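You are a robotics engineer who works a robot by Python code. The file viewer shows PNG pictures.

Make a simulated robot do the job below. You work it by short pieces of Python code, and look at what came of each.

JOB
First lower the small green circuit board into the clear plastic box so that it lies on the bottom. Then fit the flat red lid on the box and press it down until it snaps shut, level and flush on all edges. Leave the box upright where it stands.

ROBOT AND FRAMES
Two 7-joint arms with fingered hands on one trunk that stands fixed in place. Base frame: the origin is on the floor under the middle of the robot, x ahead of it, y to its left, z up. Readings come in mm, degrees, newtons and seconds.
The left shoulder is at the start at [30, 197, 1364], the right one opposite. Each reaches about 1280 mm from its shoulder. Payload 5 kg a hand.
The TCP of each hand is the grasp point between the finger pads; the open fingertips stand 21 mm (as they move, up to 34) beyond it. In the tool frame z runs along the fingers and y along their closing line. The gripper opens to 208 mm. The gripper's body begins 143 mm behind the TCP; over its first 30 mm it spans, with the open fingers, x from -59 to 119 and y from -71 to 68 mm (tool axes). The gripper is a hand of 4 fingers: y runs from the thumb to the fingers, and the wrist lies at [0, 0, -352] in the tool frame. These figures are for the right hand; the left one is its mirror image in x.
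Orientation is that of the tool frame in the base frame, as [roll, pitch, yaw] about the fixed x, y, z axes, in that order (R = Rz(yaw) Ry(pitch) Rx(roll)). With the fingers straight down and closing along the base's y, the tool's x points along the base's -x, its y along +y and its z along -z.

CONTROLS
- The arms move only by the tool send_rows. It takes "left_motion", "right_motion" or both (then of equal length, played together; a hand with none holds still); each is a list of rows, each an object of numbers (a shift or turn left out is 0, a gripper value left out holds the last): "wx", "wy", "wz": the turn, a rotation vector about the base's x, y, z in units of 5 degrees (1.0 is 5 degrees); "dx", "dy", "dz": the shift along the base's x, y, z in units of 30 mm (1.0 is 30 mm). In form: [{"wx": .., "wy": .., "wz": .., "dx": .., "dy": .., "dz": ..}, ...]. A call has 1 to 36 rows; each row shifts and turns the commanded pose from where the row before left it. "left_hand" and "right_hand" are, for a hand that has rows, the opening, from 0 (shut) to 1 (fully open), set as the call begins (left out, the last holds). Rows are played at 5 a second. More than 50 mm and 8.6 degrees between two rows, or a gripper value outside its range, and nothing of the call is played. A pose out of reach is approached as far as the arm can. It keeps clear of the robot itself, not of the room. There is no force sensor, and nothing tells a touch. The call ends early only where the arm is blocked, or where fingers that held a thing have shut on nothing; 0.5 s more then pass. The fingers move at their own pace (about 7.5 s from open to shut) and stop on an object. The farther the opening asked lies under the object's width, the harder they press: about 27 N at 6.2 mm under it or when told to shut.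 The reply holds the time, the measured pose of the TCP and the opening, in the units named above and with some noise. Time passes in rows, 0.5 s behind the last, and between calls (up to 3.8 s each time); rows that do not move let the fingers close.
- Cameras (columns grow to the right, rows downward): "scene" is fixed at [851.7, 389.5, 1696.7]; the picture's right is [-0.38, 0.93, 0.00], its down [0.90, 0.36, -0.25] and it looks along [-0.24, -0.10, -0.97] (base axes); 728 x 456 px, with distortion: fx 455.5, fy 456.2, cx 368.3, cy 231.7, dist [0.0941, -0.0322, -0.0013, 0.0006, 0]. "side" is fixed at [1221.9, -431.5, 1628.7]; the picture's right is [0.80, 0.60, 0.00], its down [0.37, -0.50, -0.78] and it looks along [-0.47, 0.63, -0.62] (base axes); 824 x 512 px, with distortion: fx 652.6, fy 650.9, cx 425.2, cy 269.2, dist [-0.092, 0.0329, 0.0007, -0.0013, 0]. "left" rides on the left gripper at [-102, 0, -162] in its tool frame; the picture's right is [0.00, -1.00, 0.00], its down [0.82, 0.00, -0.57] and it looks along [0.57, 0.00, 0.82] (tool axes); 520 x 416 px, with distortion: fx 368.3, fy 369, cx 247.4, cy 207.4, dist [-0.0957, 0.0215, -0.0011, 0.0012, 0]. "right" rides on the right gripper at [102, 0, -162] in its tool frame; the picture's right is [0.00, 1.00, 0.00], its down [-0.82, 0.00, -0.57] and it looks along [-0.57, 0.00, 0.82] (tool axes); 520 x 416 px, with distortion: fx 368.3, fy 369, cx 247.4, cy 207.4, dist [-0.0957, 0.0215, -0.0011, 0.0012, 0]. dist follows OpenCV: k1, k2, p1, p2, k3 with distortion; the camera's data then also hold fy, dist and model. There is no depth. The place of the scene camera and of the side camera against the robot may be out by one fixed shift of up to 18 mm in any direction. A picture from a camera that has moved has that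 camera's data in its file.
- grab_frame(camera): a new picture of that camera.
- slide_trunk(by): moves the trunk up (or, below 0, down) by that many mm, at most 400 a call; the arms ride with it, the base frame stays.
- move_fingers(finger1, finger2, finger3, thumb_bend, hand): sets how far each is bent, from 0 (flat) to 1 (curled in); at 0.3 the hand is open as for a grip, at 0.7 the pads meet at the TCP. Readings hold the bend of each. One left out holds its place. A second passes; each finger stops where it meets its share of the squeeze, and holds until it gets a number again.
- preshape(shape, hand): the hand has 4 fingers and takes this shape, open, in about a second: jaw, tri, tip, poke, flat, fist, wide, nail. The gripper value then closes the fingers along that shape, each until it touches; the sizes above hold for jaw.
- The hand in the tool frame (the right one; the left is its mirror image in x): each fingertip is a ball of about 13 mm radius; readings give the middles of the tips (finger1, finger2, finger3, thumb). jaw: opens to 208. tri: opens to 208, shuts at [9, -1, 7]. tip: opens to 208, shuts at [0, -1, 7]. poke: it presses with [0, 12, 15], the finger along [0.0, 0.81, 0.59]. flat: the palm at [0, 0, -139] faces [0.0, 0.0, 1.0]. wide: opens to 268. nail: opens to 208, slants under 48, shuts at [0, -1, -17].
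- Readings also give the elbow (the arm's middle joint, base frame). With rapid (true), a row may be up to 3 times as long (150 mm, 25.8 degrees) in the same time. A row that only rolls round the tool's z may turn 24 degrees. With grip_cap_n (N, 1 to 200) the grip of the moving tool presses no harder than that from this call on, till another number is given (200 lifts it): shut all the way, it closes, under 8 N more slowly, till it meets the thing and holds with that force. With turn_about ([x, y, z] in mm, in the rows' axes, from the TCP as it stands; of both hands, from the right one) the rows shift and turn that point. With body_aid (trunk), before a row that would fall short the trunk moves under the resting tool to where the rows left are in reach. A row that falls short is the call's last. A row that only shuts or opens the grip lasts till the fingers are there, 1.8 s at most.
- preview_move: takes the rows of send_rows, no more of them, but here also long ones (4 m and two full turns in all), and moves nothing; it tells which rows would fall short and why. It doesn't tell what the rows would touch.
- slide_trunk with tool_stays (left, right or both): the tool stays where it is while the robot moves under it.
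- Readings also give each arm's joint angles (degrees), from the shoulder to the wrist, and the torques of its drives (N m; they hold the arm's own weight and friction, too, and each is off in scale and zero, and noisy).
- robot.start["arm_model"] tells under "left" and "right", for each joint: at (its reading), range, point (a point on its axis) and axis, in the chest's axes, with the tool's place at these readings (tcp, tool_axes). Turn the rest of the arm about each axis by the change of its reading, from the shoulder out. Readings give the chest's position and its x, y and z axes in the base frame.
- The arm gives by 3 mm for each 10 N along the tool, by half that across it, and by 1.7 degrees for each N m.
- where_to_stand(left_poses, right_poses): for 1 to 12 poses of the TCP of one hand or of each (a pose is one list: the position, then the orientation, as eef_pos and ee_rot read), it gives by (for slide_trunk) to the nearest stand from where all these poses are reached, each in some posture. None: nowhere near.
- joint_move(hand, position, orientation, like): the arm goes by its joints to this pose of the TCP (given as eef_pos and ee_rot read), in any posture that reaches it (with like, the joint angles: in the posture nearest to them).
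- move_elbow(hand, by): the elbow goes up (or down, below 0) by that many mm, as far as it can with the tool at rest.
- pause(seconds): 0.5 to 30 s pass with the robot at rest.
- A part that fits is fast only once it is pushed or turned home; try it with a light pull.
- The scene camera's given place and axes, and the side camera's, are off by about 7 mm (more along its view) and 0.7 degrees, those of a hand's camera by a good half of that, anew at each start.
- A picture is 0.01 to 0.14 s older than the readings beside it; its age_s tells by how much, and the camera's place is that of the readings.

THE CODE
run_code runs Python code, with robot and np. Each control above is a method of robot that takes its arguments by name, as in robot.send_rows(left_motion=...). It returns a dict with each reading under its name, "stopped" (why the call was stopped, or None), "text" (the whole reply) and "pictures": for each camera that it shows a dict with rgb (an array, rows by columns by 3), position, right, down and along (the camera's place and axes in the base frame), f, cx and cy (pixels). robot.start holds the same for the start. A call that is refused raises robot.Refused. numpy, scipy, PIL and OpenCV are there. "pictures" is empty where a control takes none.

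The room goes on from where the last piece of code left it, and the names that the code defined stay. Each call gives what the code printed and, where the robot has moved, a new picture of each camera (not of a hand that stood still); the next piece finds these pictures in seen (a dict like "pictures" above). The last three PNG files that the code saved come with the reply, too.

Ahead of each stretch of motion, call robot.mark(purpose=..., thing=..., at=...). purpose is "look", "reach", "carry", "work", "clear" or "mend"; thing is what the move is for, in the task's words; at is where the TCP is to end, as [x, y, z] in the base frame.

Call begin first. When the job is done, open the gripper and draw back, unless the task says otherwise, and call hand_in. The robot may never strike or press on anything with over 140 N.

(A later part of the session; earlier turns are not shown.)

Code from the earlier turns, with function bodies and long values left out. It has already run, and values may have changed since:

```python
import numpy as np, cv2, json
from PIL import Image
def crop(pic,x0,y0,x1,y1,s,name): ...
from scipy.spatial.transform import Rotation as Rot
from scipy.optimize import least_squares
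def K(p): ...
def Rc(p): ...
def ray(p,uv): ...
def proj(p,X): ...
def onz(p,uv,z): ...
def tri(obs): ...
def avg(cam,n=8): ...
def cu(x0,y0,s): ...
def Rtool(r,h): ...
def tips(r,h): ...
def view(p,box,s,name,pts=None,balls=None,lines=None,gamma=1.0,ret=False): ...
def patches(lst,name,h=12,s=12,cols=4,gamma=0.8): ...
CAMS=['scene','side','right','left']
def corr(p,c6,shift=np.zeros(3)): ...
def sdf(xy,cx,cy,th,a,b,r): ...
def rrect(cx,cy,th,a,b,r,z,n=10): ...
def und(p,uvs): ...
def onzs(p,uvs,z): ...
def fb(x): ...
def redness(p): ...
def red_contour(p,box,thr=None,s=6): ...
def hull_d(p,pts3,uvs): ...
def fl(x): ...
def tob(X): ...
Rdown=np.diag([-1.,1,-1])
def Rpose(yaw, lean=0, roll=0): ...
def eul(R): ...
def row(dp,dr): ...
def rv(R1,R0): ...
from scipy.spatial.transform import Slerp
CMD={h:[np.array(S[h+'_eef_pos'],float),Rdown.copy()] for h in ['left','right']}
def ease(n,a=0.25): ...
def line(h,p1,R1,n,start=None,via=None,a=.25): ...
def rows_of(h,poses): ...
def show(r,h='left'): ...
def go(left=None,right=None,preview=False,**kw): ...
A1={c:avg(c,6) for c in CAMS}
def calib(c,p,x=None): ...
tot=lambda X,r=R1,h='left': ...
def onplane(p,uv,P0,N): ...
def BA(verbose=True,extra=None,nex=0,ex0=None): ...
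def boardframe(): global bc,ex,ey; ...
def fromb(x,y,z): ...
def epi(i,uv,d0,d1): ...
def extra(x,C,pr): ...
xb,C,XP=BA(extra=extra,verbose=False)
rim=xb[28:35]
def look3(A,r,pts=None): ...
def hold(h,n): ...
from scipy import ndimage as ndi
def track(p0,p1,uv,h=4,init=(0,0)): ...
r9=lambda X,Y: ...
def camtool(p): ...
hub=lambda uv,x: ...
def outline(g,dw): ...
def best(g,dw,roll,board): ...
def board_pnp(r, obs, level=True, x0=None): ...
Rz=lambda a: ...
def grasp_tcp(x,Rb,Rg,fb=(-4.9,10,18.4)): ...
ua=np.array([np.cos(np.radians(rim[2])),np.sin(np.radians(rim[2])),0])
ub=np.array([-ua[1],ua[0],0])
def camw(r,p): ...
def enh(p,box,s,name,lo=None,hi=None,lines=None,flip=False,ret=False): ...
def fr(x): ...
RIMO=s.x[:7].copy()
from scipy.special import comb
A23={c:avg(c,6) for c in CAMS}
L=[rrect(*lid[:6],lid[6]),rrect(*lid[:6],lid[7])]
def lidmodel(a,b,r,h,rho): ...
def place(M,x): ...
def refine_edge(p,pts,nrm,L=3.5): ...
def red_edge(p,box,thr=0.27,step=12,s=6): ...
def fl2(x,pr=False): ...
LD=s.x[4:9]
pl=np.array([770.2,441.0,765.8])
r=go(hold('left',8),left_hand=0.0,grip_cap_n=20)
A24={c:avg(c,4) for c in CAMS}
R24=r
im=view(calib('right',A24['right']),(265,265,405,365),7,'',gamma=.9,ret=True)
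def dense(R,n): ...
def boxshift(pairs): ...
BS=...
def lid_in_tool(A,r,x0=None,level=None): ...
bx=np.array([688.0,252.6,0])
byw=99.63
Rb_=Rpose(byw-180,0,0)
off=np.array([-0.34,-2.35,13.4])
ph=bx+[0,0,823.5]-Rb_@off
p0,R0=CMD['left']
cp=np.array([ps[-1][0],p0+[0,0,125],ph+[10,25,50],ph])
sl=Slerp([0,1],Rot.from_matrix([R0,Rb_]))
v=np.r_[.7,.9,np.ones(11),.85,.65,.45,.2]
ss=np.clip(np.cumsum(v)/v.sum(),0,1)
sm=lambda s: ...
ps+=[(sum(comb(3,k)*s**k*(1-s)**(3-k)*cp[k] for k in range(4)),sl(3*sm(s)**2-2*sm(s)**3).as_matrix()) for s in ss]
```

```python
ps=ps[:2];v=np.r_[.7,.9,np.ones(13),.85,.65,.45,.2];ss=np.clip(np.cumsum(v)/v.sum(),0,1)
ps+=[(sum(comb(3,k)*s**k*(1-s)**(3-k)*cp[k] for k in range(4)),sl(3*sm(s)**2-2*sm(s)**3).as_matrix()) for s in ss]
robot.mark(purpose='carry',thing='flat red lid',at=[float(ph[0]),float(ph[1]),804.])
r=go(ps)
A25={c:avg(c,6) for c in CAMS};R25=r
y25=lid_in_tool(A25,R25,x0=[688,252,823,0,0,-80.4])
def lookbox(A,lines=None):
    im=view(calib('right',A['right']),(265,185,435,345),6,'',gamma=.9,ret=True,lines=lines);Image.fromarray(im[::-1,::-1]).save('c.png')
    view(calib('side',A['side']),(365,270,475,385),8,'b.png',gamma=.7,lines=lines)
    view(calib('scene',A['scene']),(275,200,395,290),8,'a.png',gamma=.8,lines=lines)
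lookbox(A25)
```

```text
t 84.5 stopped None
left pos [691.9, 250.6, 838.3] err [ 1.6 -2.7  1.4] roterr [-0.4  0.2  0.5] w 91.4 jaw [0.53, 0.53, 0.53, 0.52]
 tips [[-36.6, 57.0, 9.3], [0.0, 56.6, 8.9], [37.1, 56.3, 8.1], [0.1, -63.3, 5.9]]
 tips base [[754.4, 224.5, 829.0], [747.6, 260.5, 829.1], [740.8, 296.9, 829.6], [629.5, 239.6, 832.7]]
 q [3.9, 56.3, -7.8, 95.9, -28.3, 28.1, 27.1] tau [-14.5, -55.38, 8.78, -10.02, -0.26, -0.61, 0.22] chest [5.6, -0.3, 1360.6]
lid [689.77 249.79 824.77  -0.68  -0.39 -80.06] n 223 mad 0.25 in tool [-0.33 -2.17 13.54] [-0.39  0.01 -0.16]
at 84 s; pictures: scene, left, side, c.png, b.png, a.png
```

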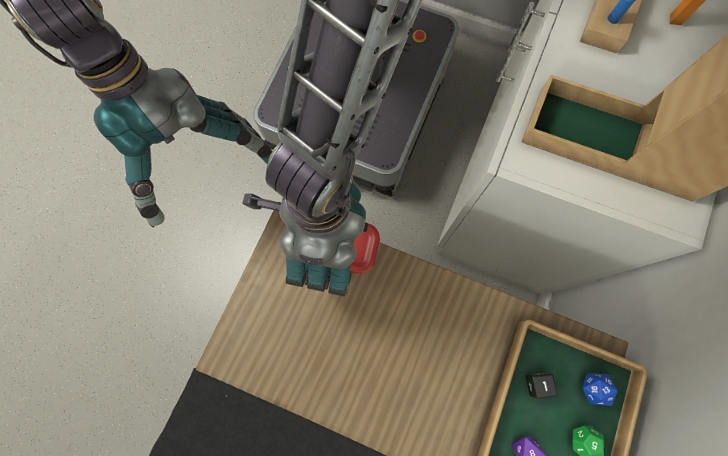

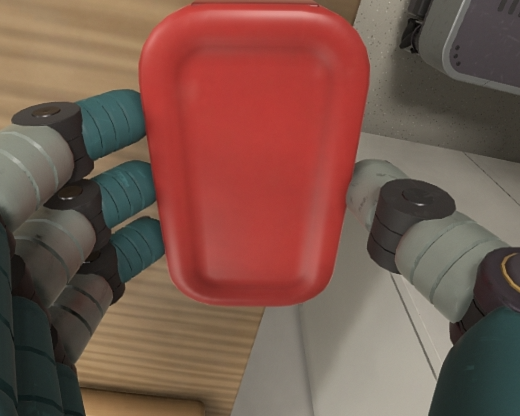

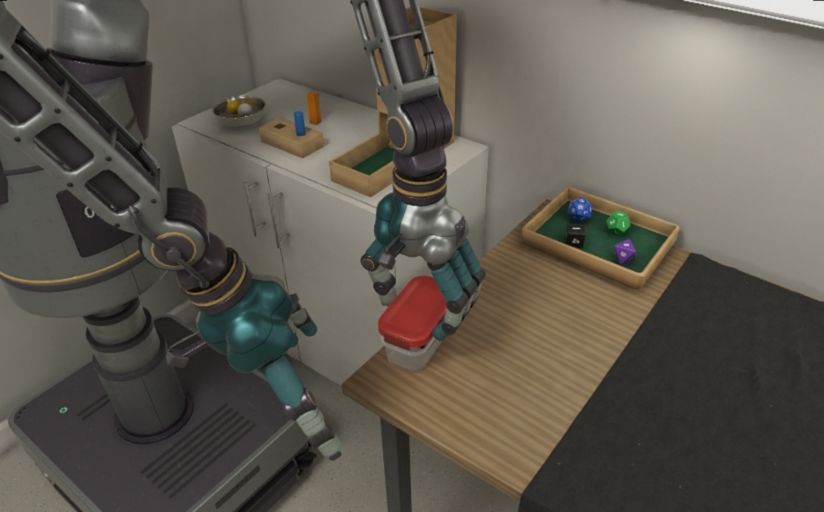

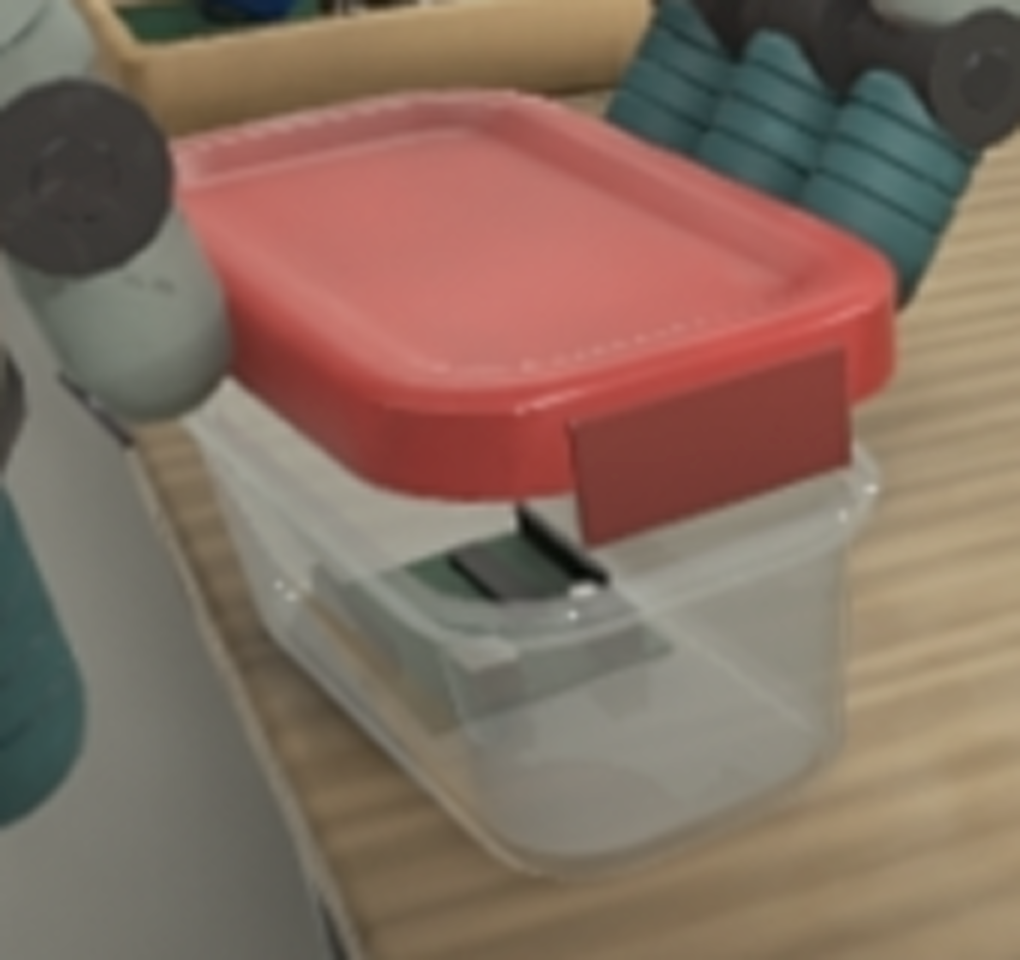

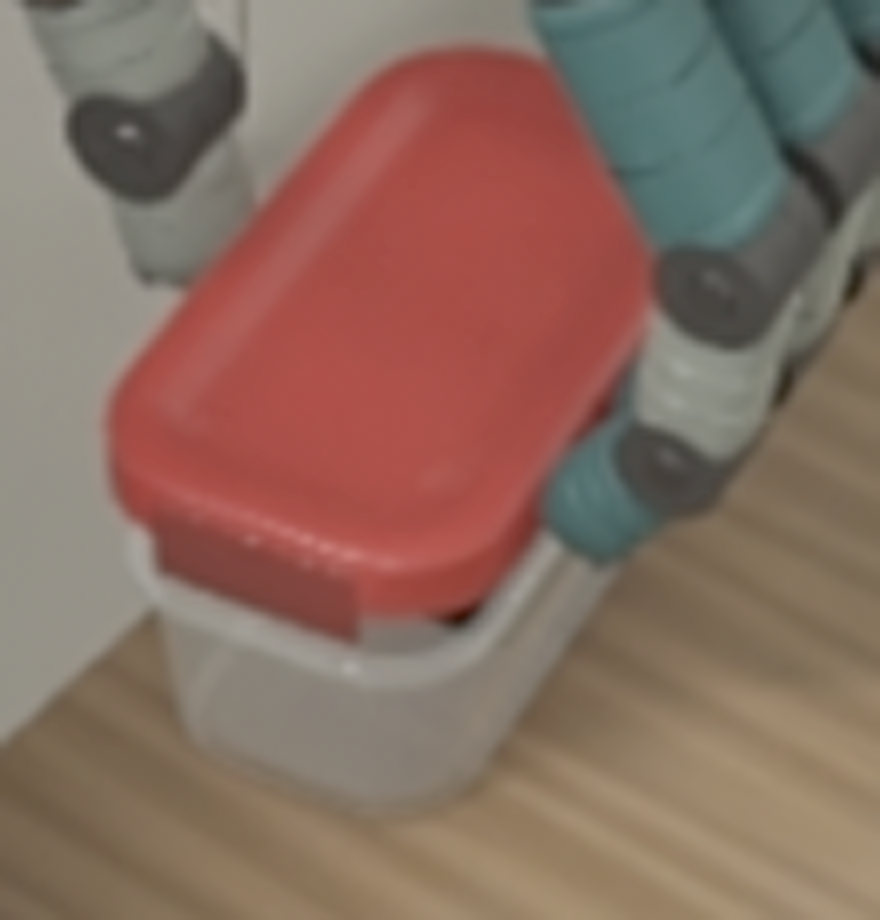

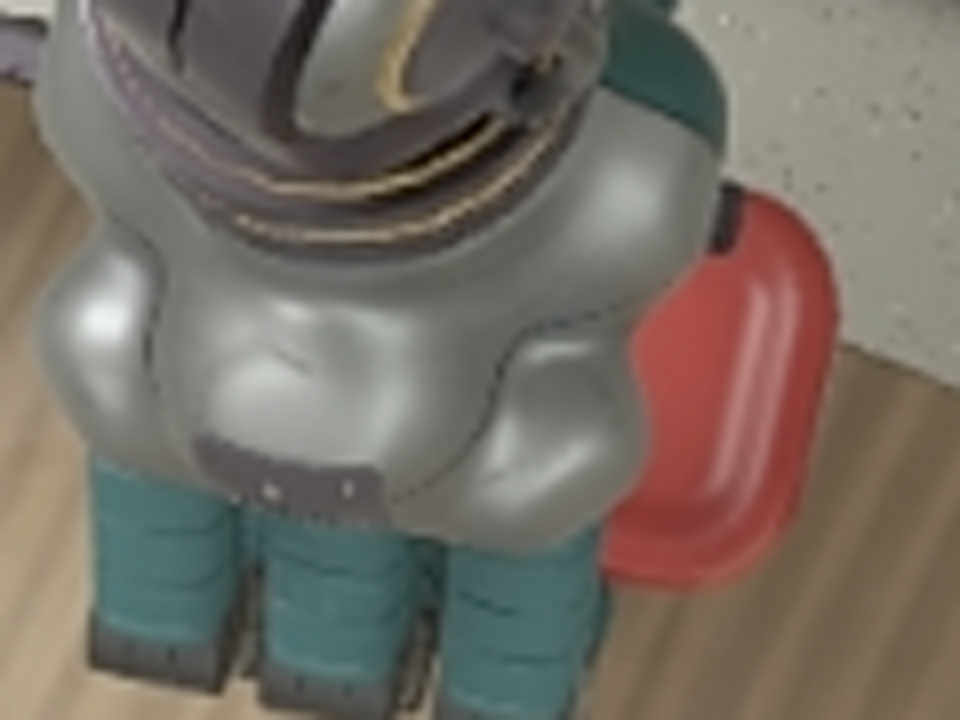

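```python
def reg_right(p):
    ref=A1['right'];c=C['r1'];feats=[(339,112),(275,135),(300,128),(287,340),(320,368),(395,352),(355,358),(67,236),(420,338),(352,118)]
    Z=[716,716,716,775,775,780,780,741,775,500]
    X=np.array([onz(c,u,z) for u,z in zip(feats,Z)]);U=np.array([np.array(u)+track(ref,p,u,h=7) for u in feats])
    f=lambda x:np.r_[(proj(corr(c,x),X)-U).ravel()/.1,x[:3]/.7,x[3:]/.1]
    s=least_squares(f,np.zeros(6),loss='cauchy');q=corr(c,s.x);q['rgb']=p['rgb'];return q
def cams3(A): return {'scene':calib('scene',A['scene']),'side':calib('side',A['side']),'right':reg_right(A['right'])}
BOXES={'scene':(275,200,400,290),'side':(360,262,480,385),'right':(270,215,435,345)}
def lid_world(A,x0,tilt=1.0,draw=True,thr={'scene':.27,'side':.25,'right':.17}):
    c3=cams3(A);M=lidmodel(*LD);U={k:red_edge(c3[k],BOXES[k],thr=thr[k],step=8) for k in c3};x=np.array(x0,float)
    for gate in (4,1.5,1.0):
        Uk={k:u[np.abs(hull_d(c3[k],place(M,x),u))<gate] for k,u in U.items()}
        f=lambda x:np.r_[np.concatenate([hull_d(c3[k],place(M,x),u)/.3 for k,u in Uk.items() if len(u)]),x[3:5]/tilt]
        s=least_squares(f,x,loss='cauchy');x=s.x
    with np.printoptions(precision=2):
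        print('lid',x,{k:(len(u),round(float(np.mean(hull_d(c3[k],place(M,x),u))),2),round(float(np.std(hull_d(c3[k],place(M,x),u))),2)) for k,u in Uk.items() if len(u)})
    if draw:
        Ls=[place(rrect(0,0,0,*LD[:3],0),x),place(rrect(0,0,0,*LD[:3],LD[3]),x),rrect(*rim)]
        im=view(c3['right'],(265,185,435,345),6,'',gamma=.9,ret=True,lines=Ls);Image.fromarray(im[::-1,::-1]).save('c.png')
        view(c3['side'],(365,270,475,385),8,'b.png',gamma=.7,lines=Ls)
    return x,c3
w25,c25=lid_world(A25,y25,tilt=.05,draw=False)
w25f,c25=lid_world(A25,y25,tilt=2);print(rim)
c23_=cams3(A23);Ls=[rrect(*rim[:3],*RIMO[3:6],801.5),rrect(*rim[:3],*RIMO[3:6],796)]
im=view(c23_['right'],(275,190,420,315),7,'',gamma=1.1,ret=True,lines=Ls);Image.fromarray(im[::-1,::-1]).save('a.png')
```

```text
lid [688.33 252.9  822.46  -0.25   0.74 -80.  ] {'scene': (53, 0.07, 0.21), 'side': (80, 0.02, 0.31), 'right': (156, 0.06, 0.24)}
lid [688.34 252.89 822.46  -0.27   0.75 -80.  ] {'scene': (53, 0.07, 0.21), 'side': (80, 0.02, 0.31), 'right': (156, 0.07, 0.24)}
[688.2 253.2  99.7  78.9  42.8  24.3 800.4]
at 84 s; pictures: c.png, b.png, a.png
```

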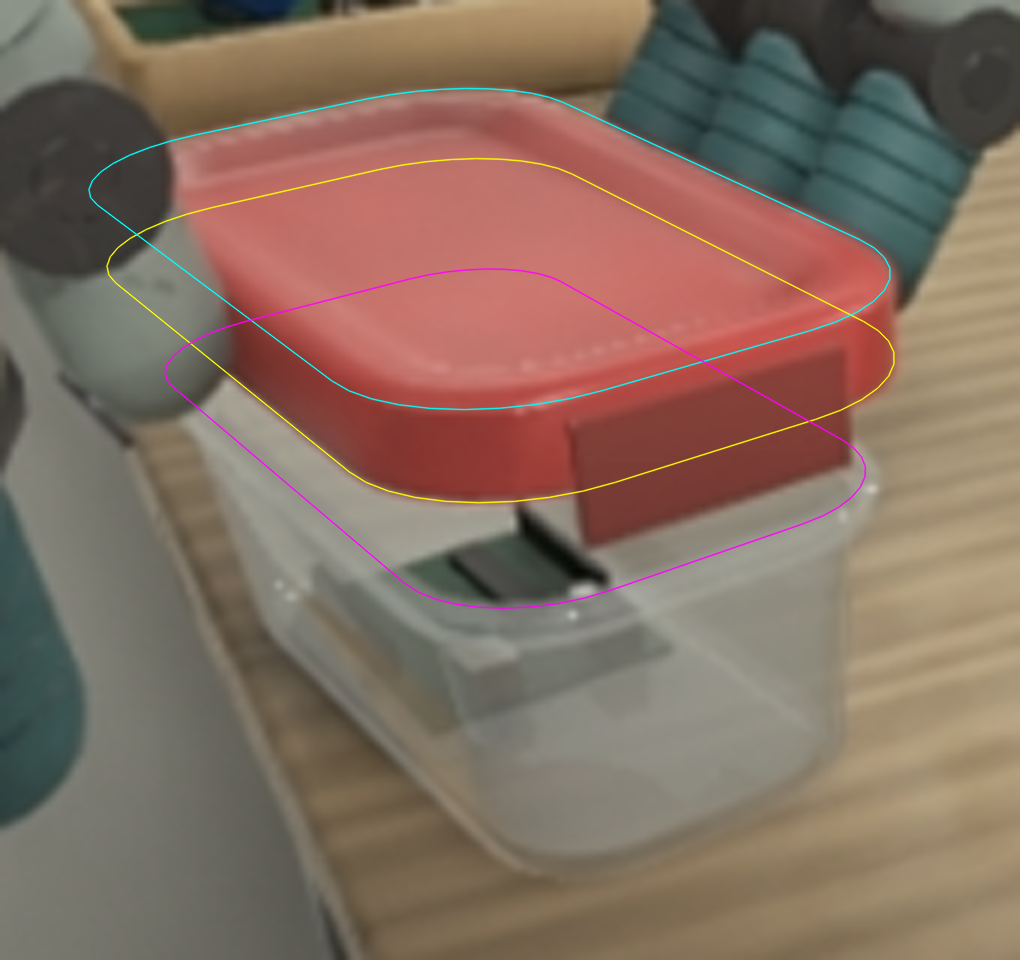

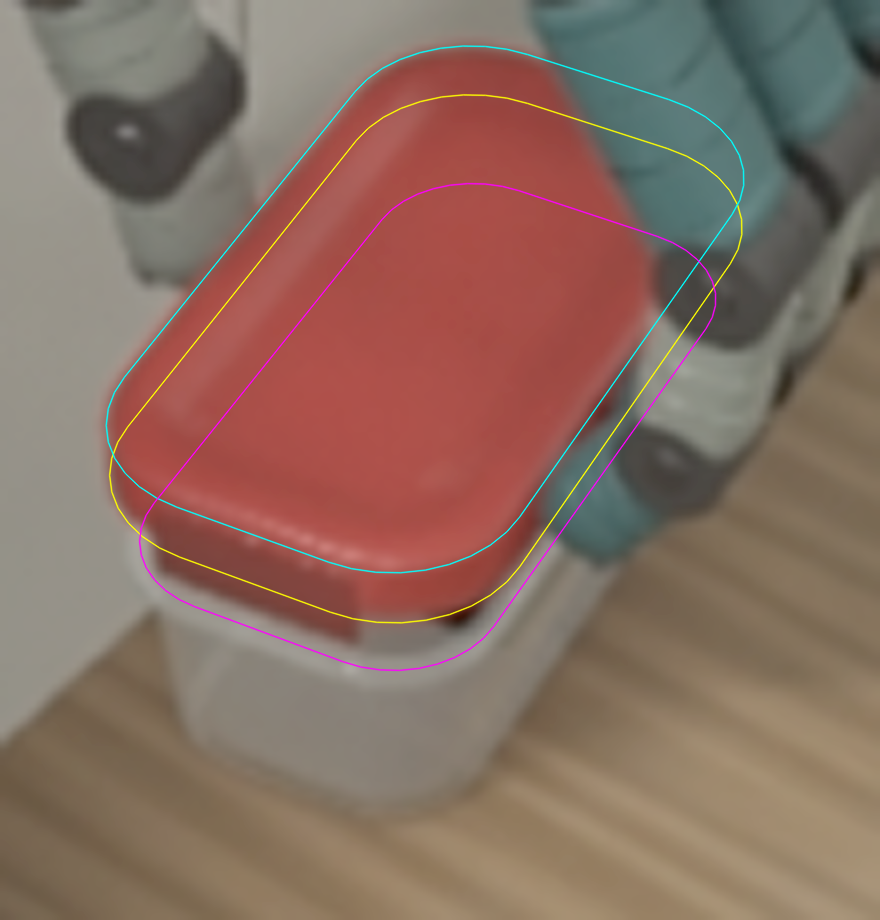

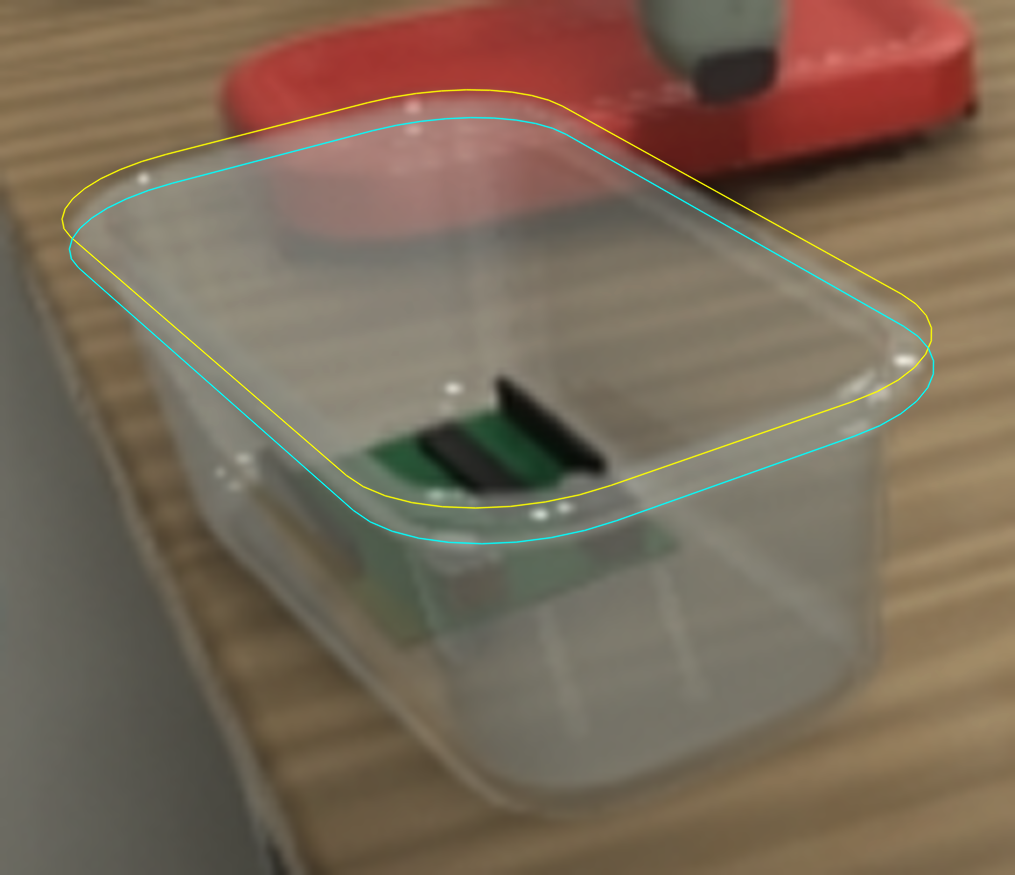

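```python
robot.mark(purpose='carry',thing='flat red lid',at=[float(ph[0]),float(ph[1]),811.])
p0,R0=CMD['left']
r=go(line('left',p0+[-0.4,0.3,-26],Rz(-0.3)@R0,8,via=[p0+[-0.4,0.3,-16]]))
A26={c:avg(c,6) for c in CAMS};R26=r
y26=lid_in_tool(A26,R26,x0=[688,252,797,0,0,-80.4])
w26,c26=lid_world(A26,w25+[0,0,-26,0,0,0],tilt=2,draw=False)
lookbox(A26)
```

```text
t 86.3 stopped None
left pos [691.7, 251.8, 815.4] err [ 1.8 -1.8  4.5] roterr [-0.8 -0.5  0.1] w 91.4 jaw [0.53, 0.53, 0.53, 0.52]
 tips [[-36.8, 56.8, 7.8], [0.0, 56.6, 8.9], [37.4, 57.0, 9.3], [0.1, -63.3, 5.9]]
 tips base [[753.8, 224.7, 808.6], [747.6, 260.9, 806.9], [741.9, 297.9, 805.9], [629.3, 241.5, 809.1]]
 q [4.4, 58.4, -8.4, 95.5, -28.8, 25.4, 26.9] tau [-13.44, -52.6, 7.26, -8.63, -0.27, -0.51, 0.31] chest [5.2, -0.3, 1360.6]
lid [689.69 250.73 802.04   0.25  -2.68 -80.84] n 222 mad 0.25 in tool [-0.52 -2.25 13.35] [-0.16 -1.78 -0.23]
lid [688.53 253.56 799.1    0.63  -1.74 -80.64] {'scene': (49, 0.03, 0.14), 'side': (80, -0.06, 0.24), 'right': (107, 0.06, 0.45)}
at 86 s; pictures: scene, left, side, c.png, b.png, a.png
```

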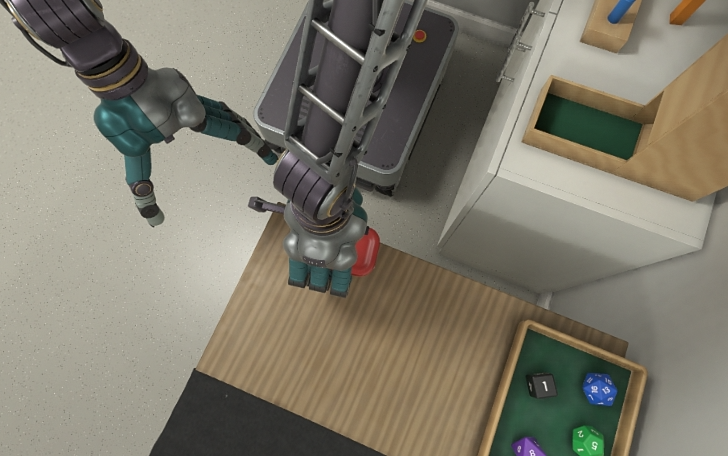

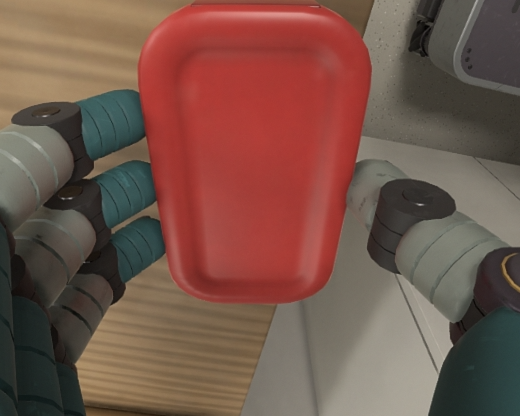

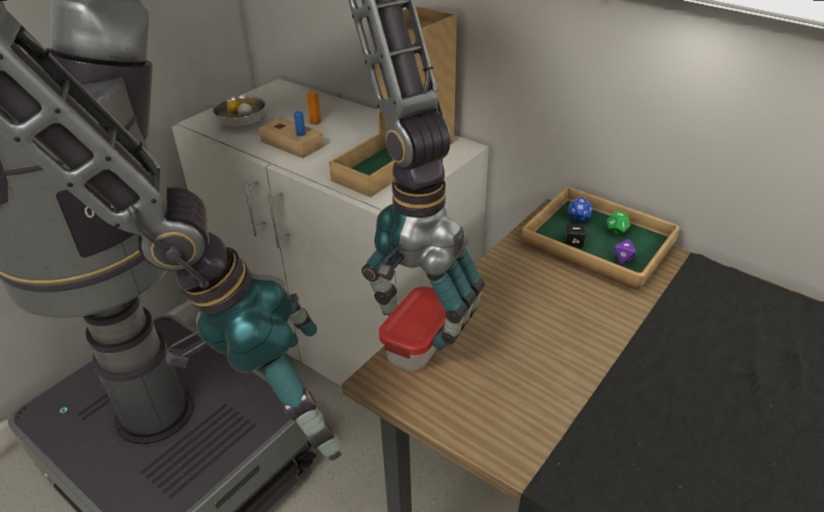

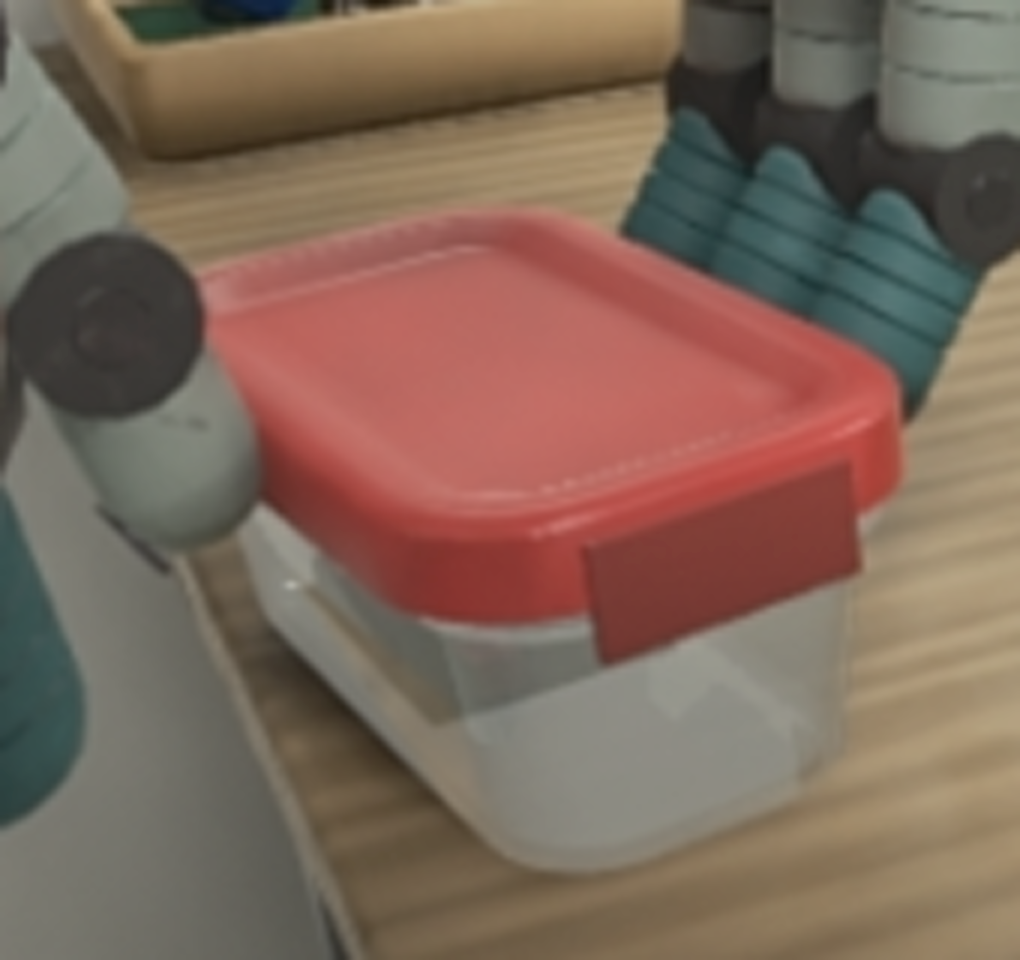

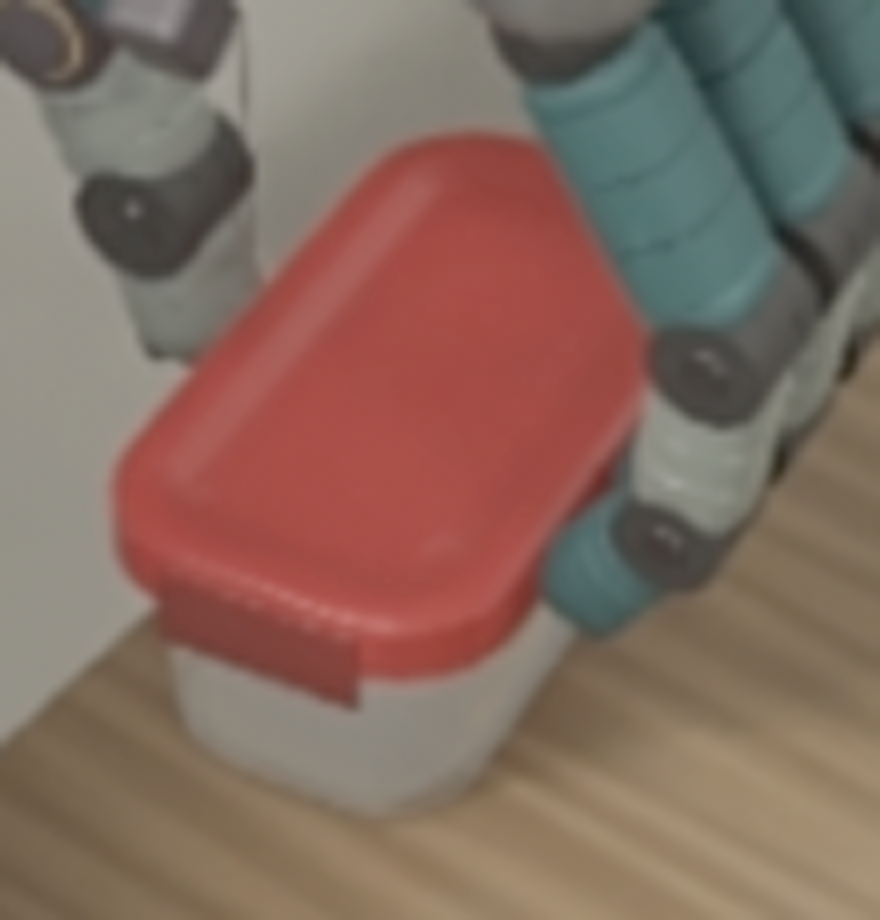

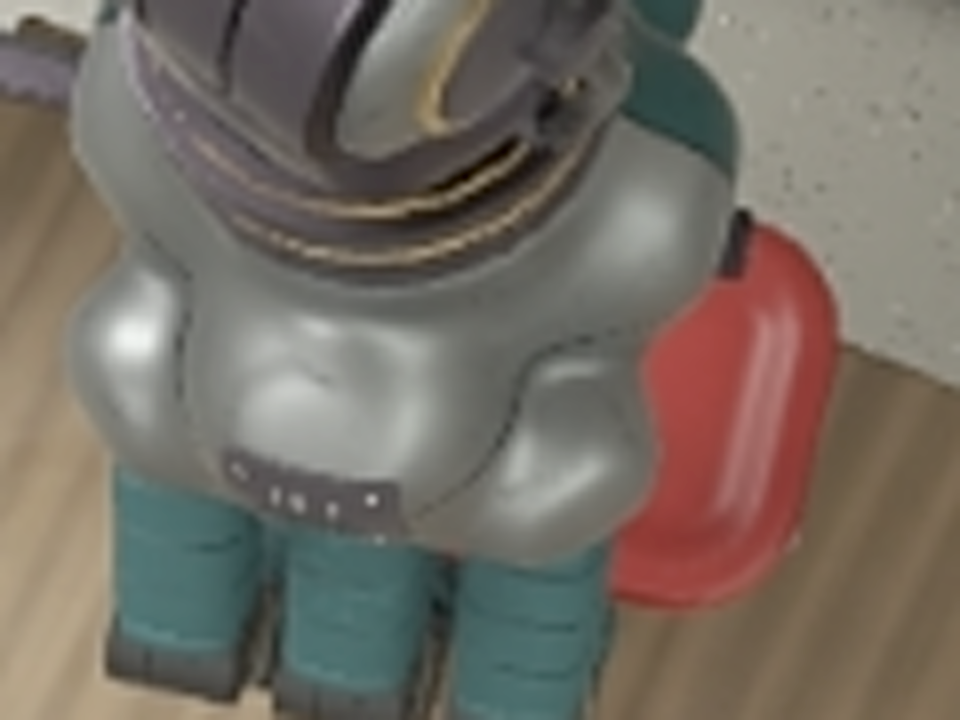

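```python
def flange(x): # cx,cy,yaw,a,b,r,ztop,zbot ; top edge rounded 1.5
    P=[rrect(*x[:6],x[7])[:-1]]
    for t in np.radians([0,45,90]):
        i=1.5*(1-np.cos(t));P.append(rrect(*x[:3],x[3]-i,x[4]-i,x[5]-i,x[6]-1.5+1.5*np.sin(t))[:-1])
    return np.vstack(P)
def hullpts(p,M,n):
    u=proj(p,M);H=u[cv2.convexHull(u.astype(np.float32),returnPoints=False)[:,0]];H=np.c_[np.vstack([H,H[:1]]),np.zeros(len(H)+1)]
    P,N=dense(H,n);P=P[:,:2];N=N[:,:2]
    if ((P-P.mean(0))*N).sum()<0:N=-N
    return P,N
xf=np.array([688.2,253.2,99.65,82.3,46,26.5,800.5,796])
ims=[]
for k,p in c23_.items():
    P,N=hullpts(p,flange(xf),250);t=np.linspace(-6,6,49)
    xy=P[None]+t[:,None,None]*N[None]
    im=np.stack([ndi.map_coordinates(p['rgb'][...,c].astype(float),[xy[...,1],xy[...,0]],order=3) for c in range(3)],-1)
    im=np.clip((im-60)*2.2,0,255).astype(np.uint8);im=cv2.resize(im,None,fx=4,fy=5,interpolation=cv2.INTER_LINEAR)
    im[122,::4]=(255,0,255)
    for i in range(0,250,25):
        X=onz(p,P[i],799)-[xf[0],xf[1],0];cv2.putText(im,'%d,%d'%(X@ua,-X@ub),(i*4,12),0,.4,(255,255,0),1)
    ims+=[im,np.zeros((6,1000,3),np.uint8)]
Image.fromarray(np.vstack(ims)).save('a.png')
im=np.hstack([enh(c['right'],(275,190,365,290),6,'',70,190,flip=True,ret=True) for c in (c25,c26)]);Image.fromarray(im).save('b.png')
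im=np.hstack([enh(c['side'],(372,320,445,378),7,'',50,170,ret=True) for c in (c25,c26)]);Image.fromarray(im).save('c.png')
```

```text
at 86 s; pictures: a.png, b.png, c.png
```

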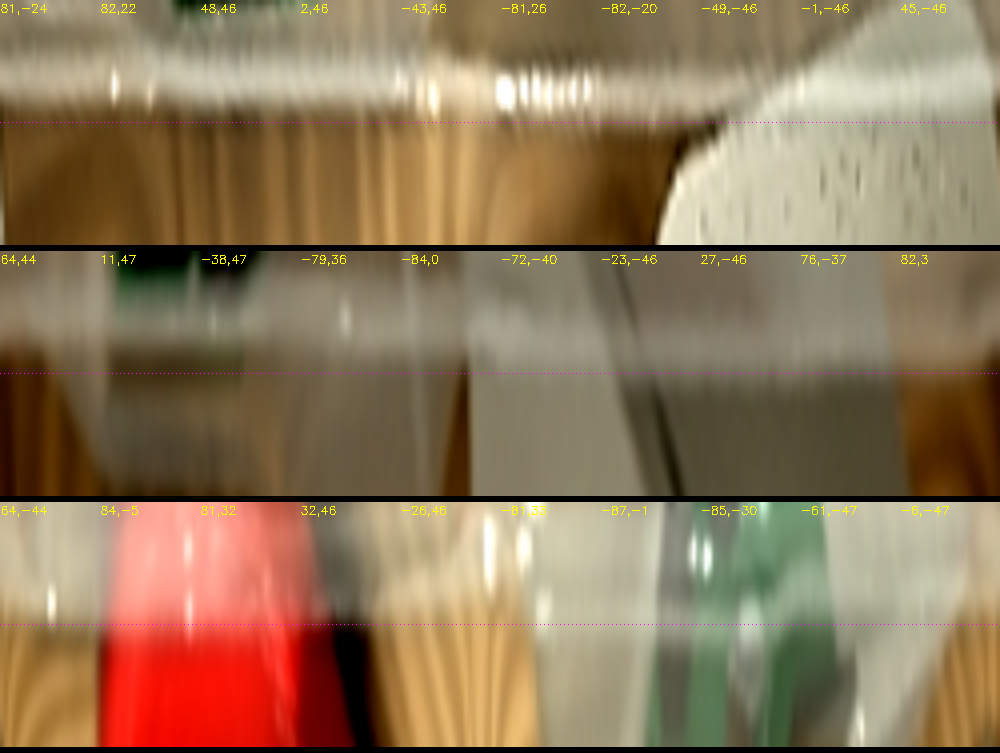

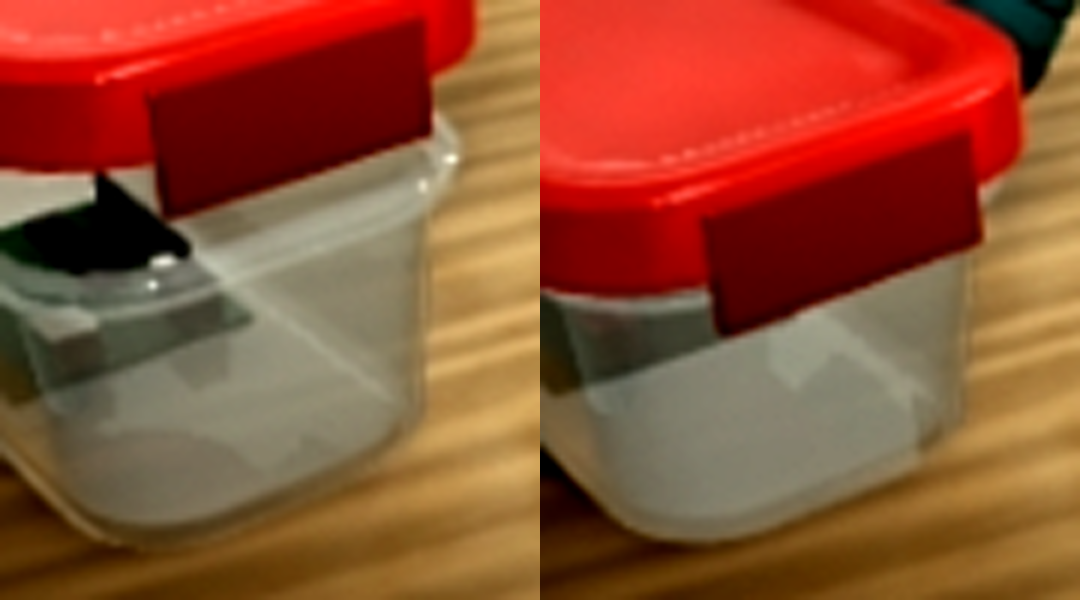

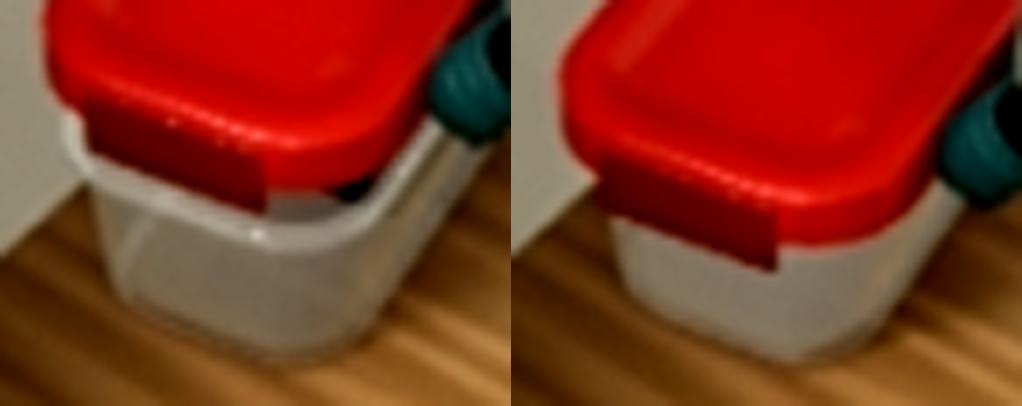

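```python
p0,R0=CMD['left']
q=p0-1.6*ua
ps=[(p0+[0,0,1.5],R0),(p0-0.8*ua+[0,0,2.5],R0),(q+[0,0,2.5],R0),(q+[0,0,1],R0),(q+[0,0,-1],R0),(q+[0,0,-3],R0)]
r=go(ps)
A27={c:avg(c,6) for c in CAMS};R27=r
y27=lid_in_tool(A27,R27,x0=[688,252,797,0,0,-80.4])
w27,c27=lid_world(A27,w26+[0,-1,-3,0,1,0],tilt=2,draw=False)
lookbox(A27)
```

```text
t 87.8 stopped None
left pos [691.3, 249.7, 809.3] err [ 1.2 -2.4  1.4] roterr [-0.1 -0.1  0.3] w 91.4 jaw [0.53, 0.53, 0.53, 0.52]
 tips [[-37.4, 57.8, 8.9], [0.0, 56.6, 8.9], [36.6, 56.9, 7.5], [0.1, -63.3, 5.9]]
 tips base [[754.5, 222.5, 800.6], [747.1, 259.1, 800.5], [741.3, 295.3, 801.8], [628.9, 239.2, 803.3]]
 q [3.6, 59.2, -8.9, 95.0, -28.8, 25.8, 27.5] tau [-15.16, -55.17, 7.45, -9.45, -0.09, -0.45, 0.35] chest [5.7, -0.2, 1360.5]
lid [689.17 248.96 795.74  -0.17  -0.32 -80.57] n 223 mad 0.22 in tool [-0.35 -2.24 13.55] [-0.27 -0.22 -0.17]
lid [687.68 251.64 793.62   0.09   0.61 -80.23] {'scene': (51, 0.09, 0.13), 'side': (79, -0.04, 0.37), 'right': (134, 0.01, 0.32)}
at 88 s; pictures: scene, left, side, c.png, b.png, a.png
```

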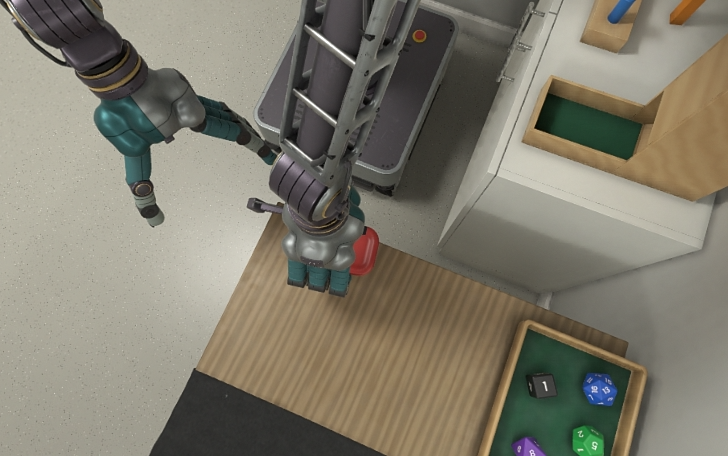

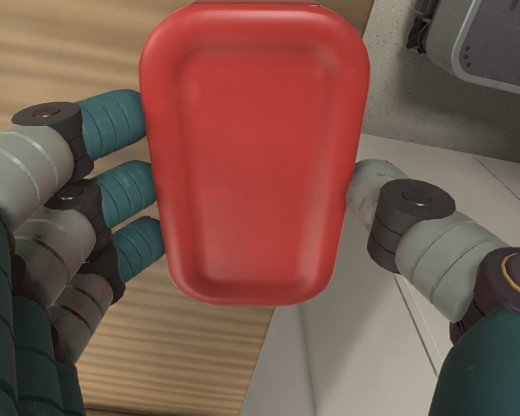

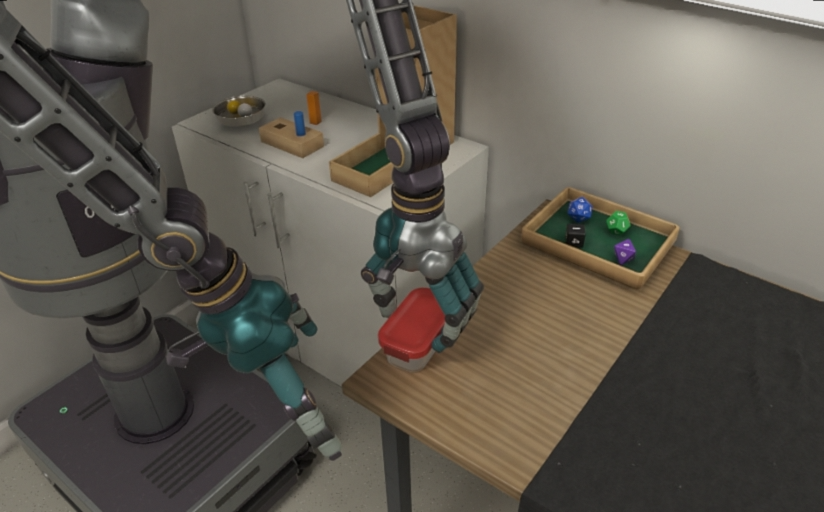

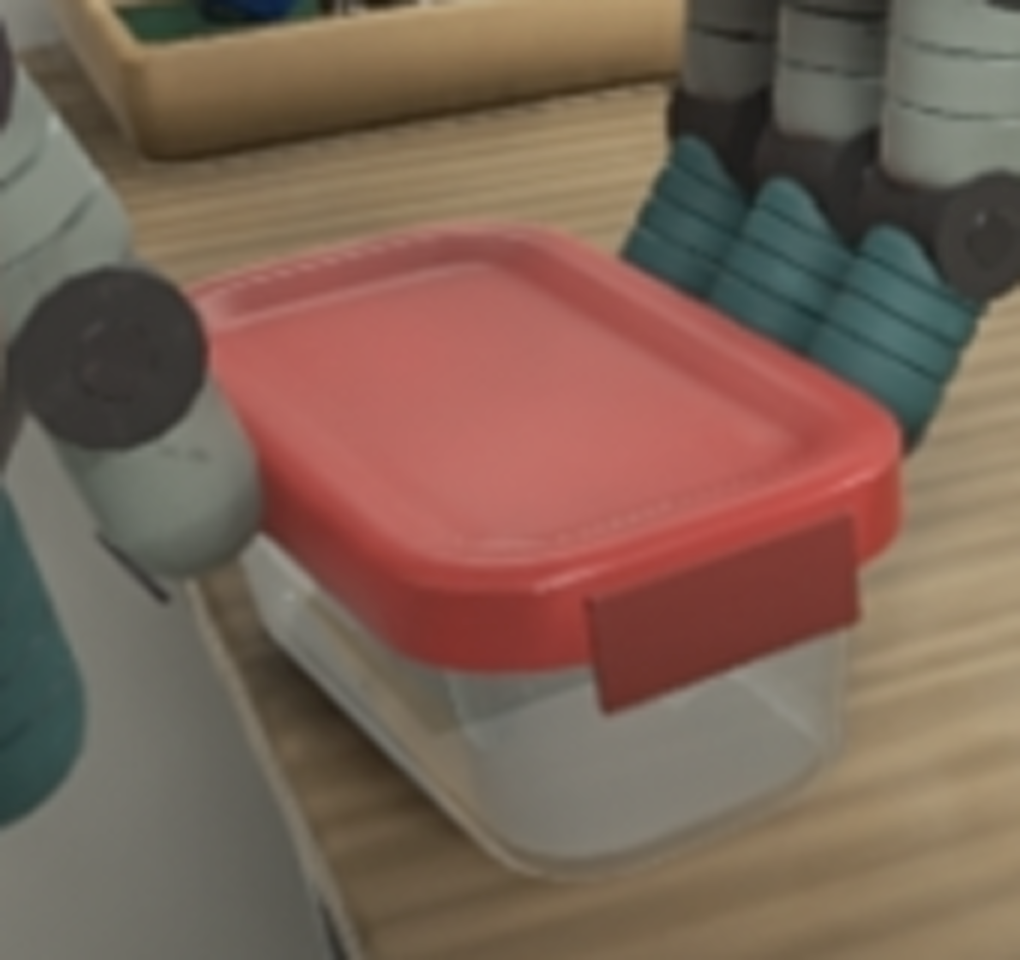

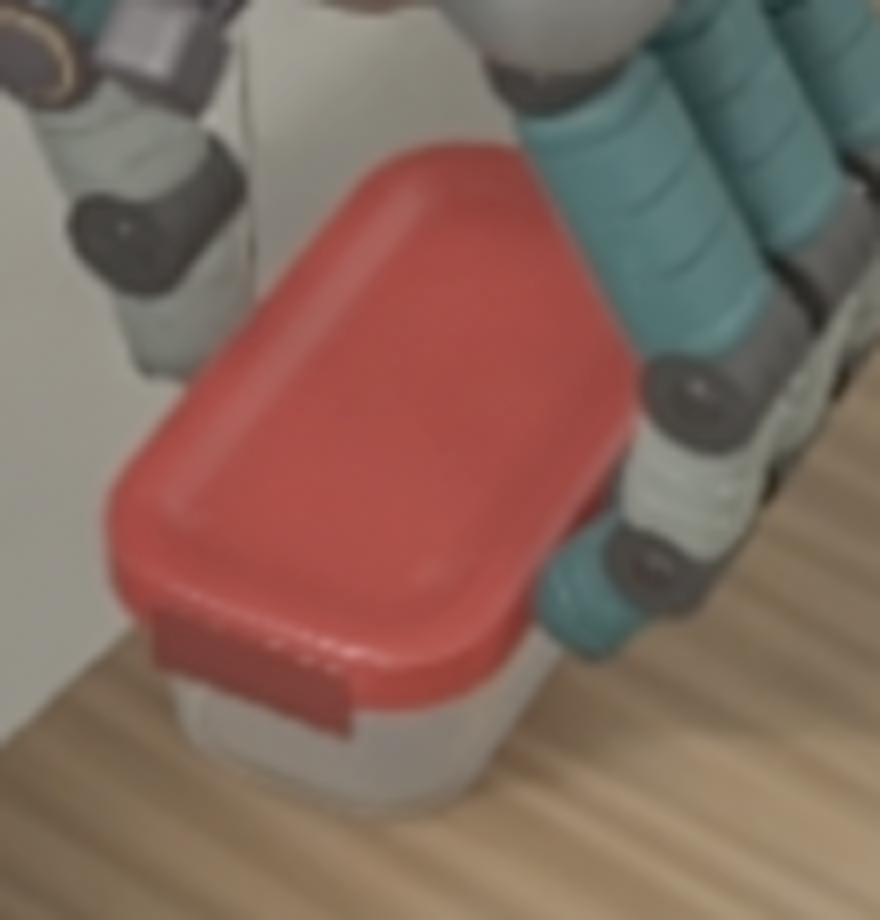

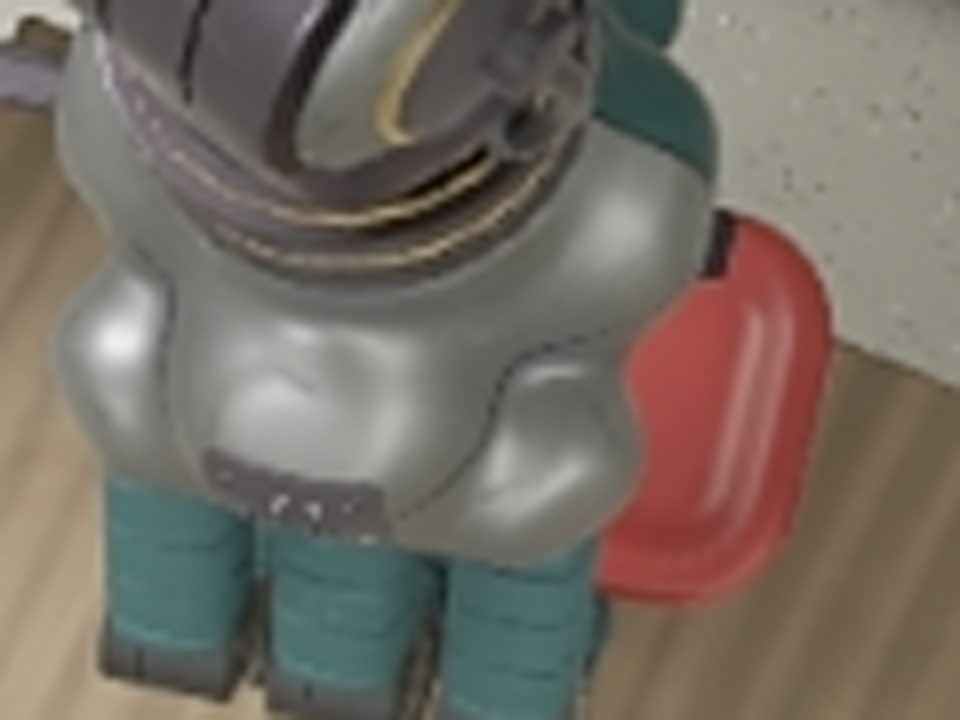

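```python
robot.mark(purpose='work',thing='flat red lid',at=[691.,251.,802.])
p0,R0=CMD['left']
r=go(line('left',p0+0.4*ua+[0,0,-7],None,4))
A28={c:avg(c,6) for c in CAMS};R28=r
y28=lid_in_tool(A28,R28,x0=[688,252,791,0,0,-80.4])
w28,c28=lid_world(A28,w27+[0,0,-3,0,0,0],tilt=2,draw=False)
lookbox(A28)
```

```text
t 88.8 stopped None
left pos [690.0, 249.7, 807.5] err [-0.1 -2.7  6.6] roterr [-0.1 -0.3  0.2] w 91.4 jaw [0.53, 0.53, 0.53, 0.52]
 tips [[-37.4, 57.8, 8.9], [0.0, 56.6, 8.9], [36.6, 56.9, 7.5], [0.0, -64.3, 6.2]]
 tips base [[753.2, 222.3, 799.0], [745.9, 259.0, 798.9], [740.1, 295.2, 800.2], [626.6, 239.1, 801.0]]
 q [3.6, 59.5, -9.1, 94.9, -28.9, 25.3, 27.6] tau [-13.75, -48.2, 7.43, -8.7, -0.15, -1.29, 0.42] chest [5.7, 0.0, 1359.3]
lid [687.73 248.98 794.59   0.12  -0.32 -80.69] n 224 mad 0.22 in tool [-0.3  -2.42 12.9 ] [-0.18 -0.12 -0.19]
lid [688.05 252.05 791.76   0.5    0.84 -80.22] {'scene': (52, 0.11, 0.19), 'side': (79, -0.03, 0.39), 'right': (131, -0.0, 0.26)}
at 89 s; pictures: scene, side, c.png, b.png, a.png
```

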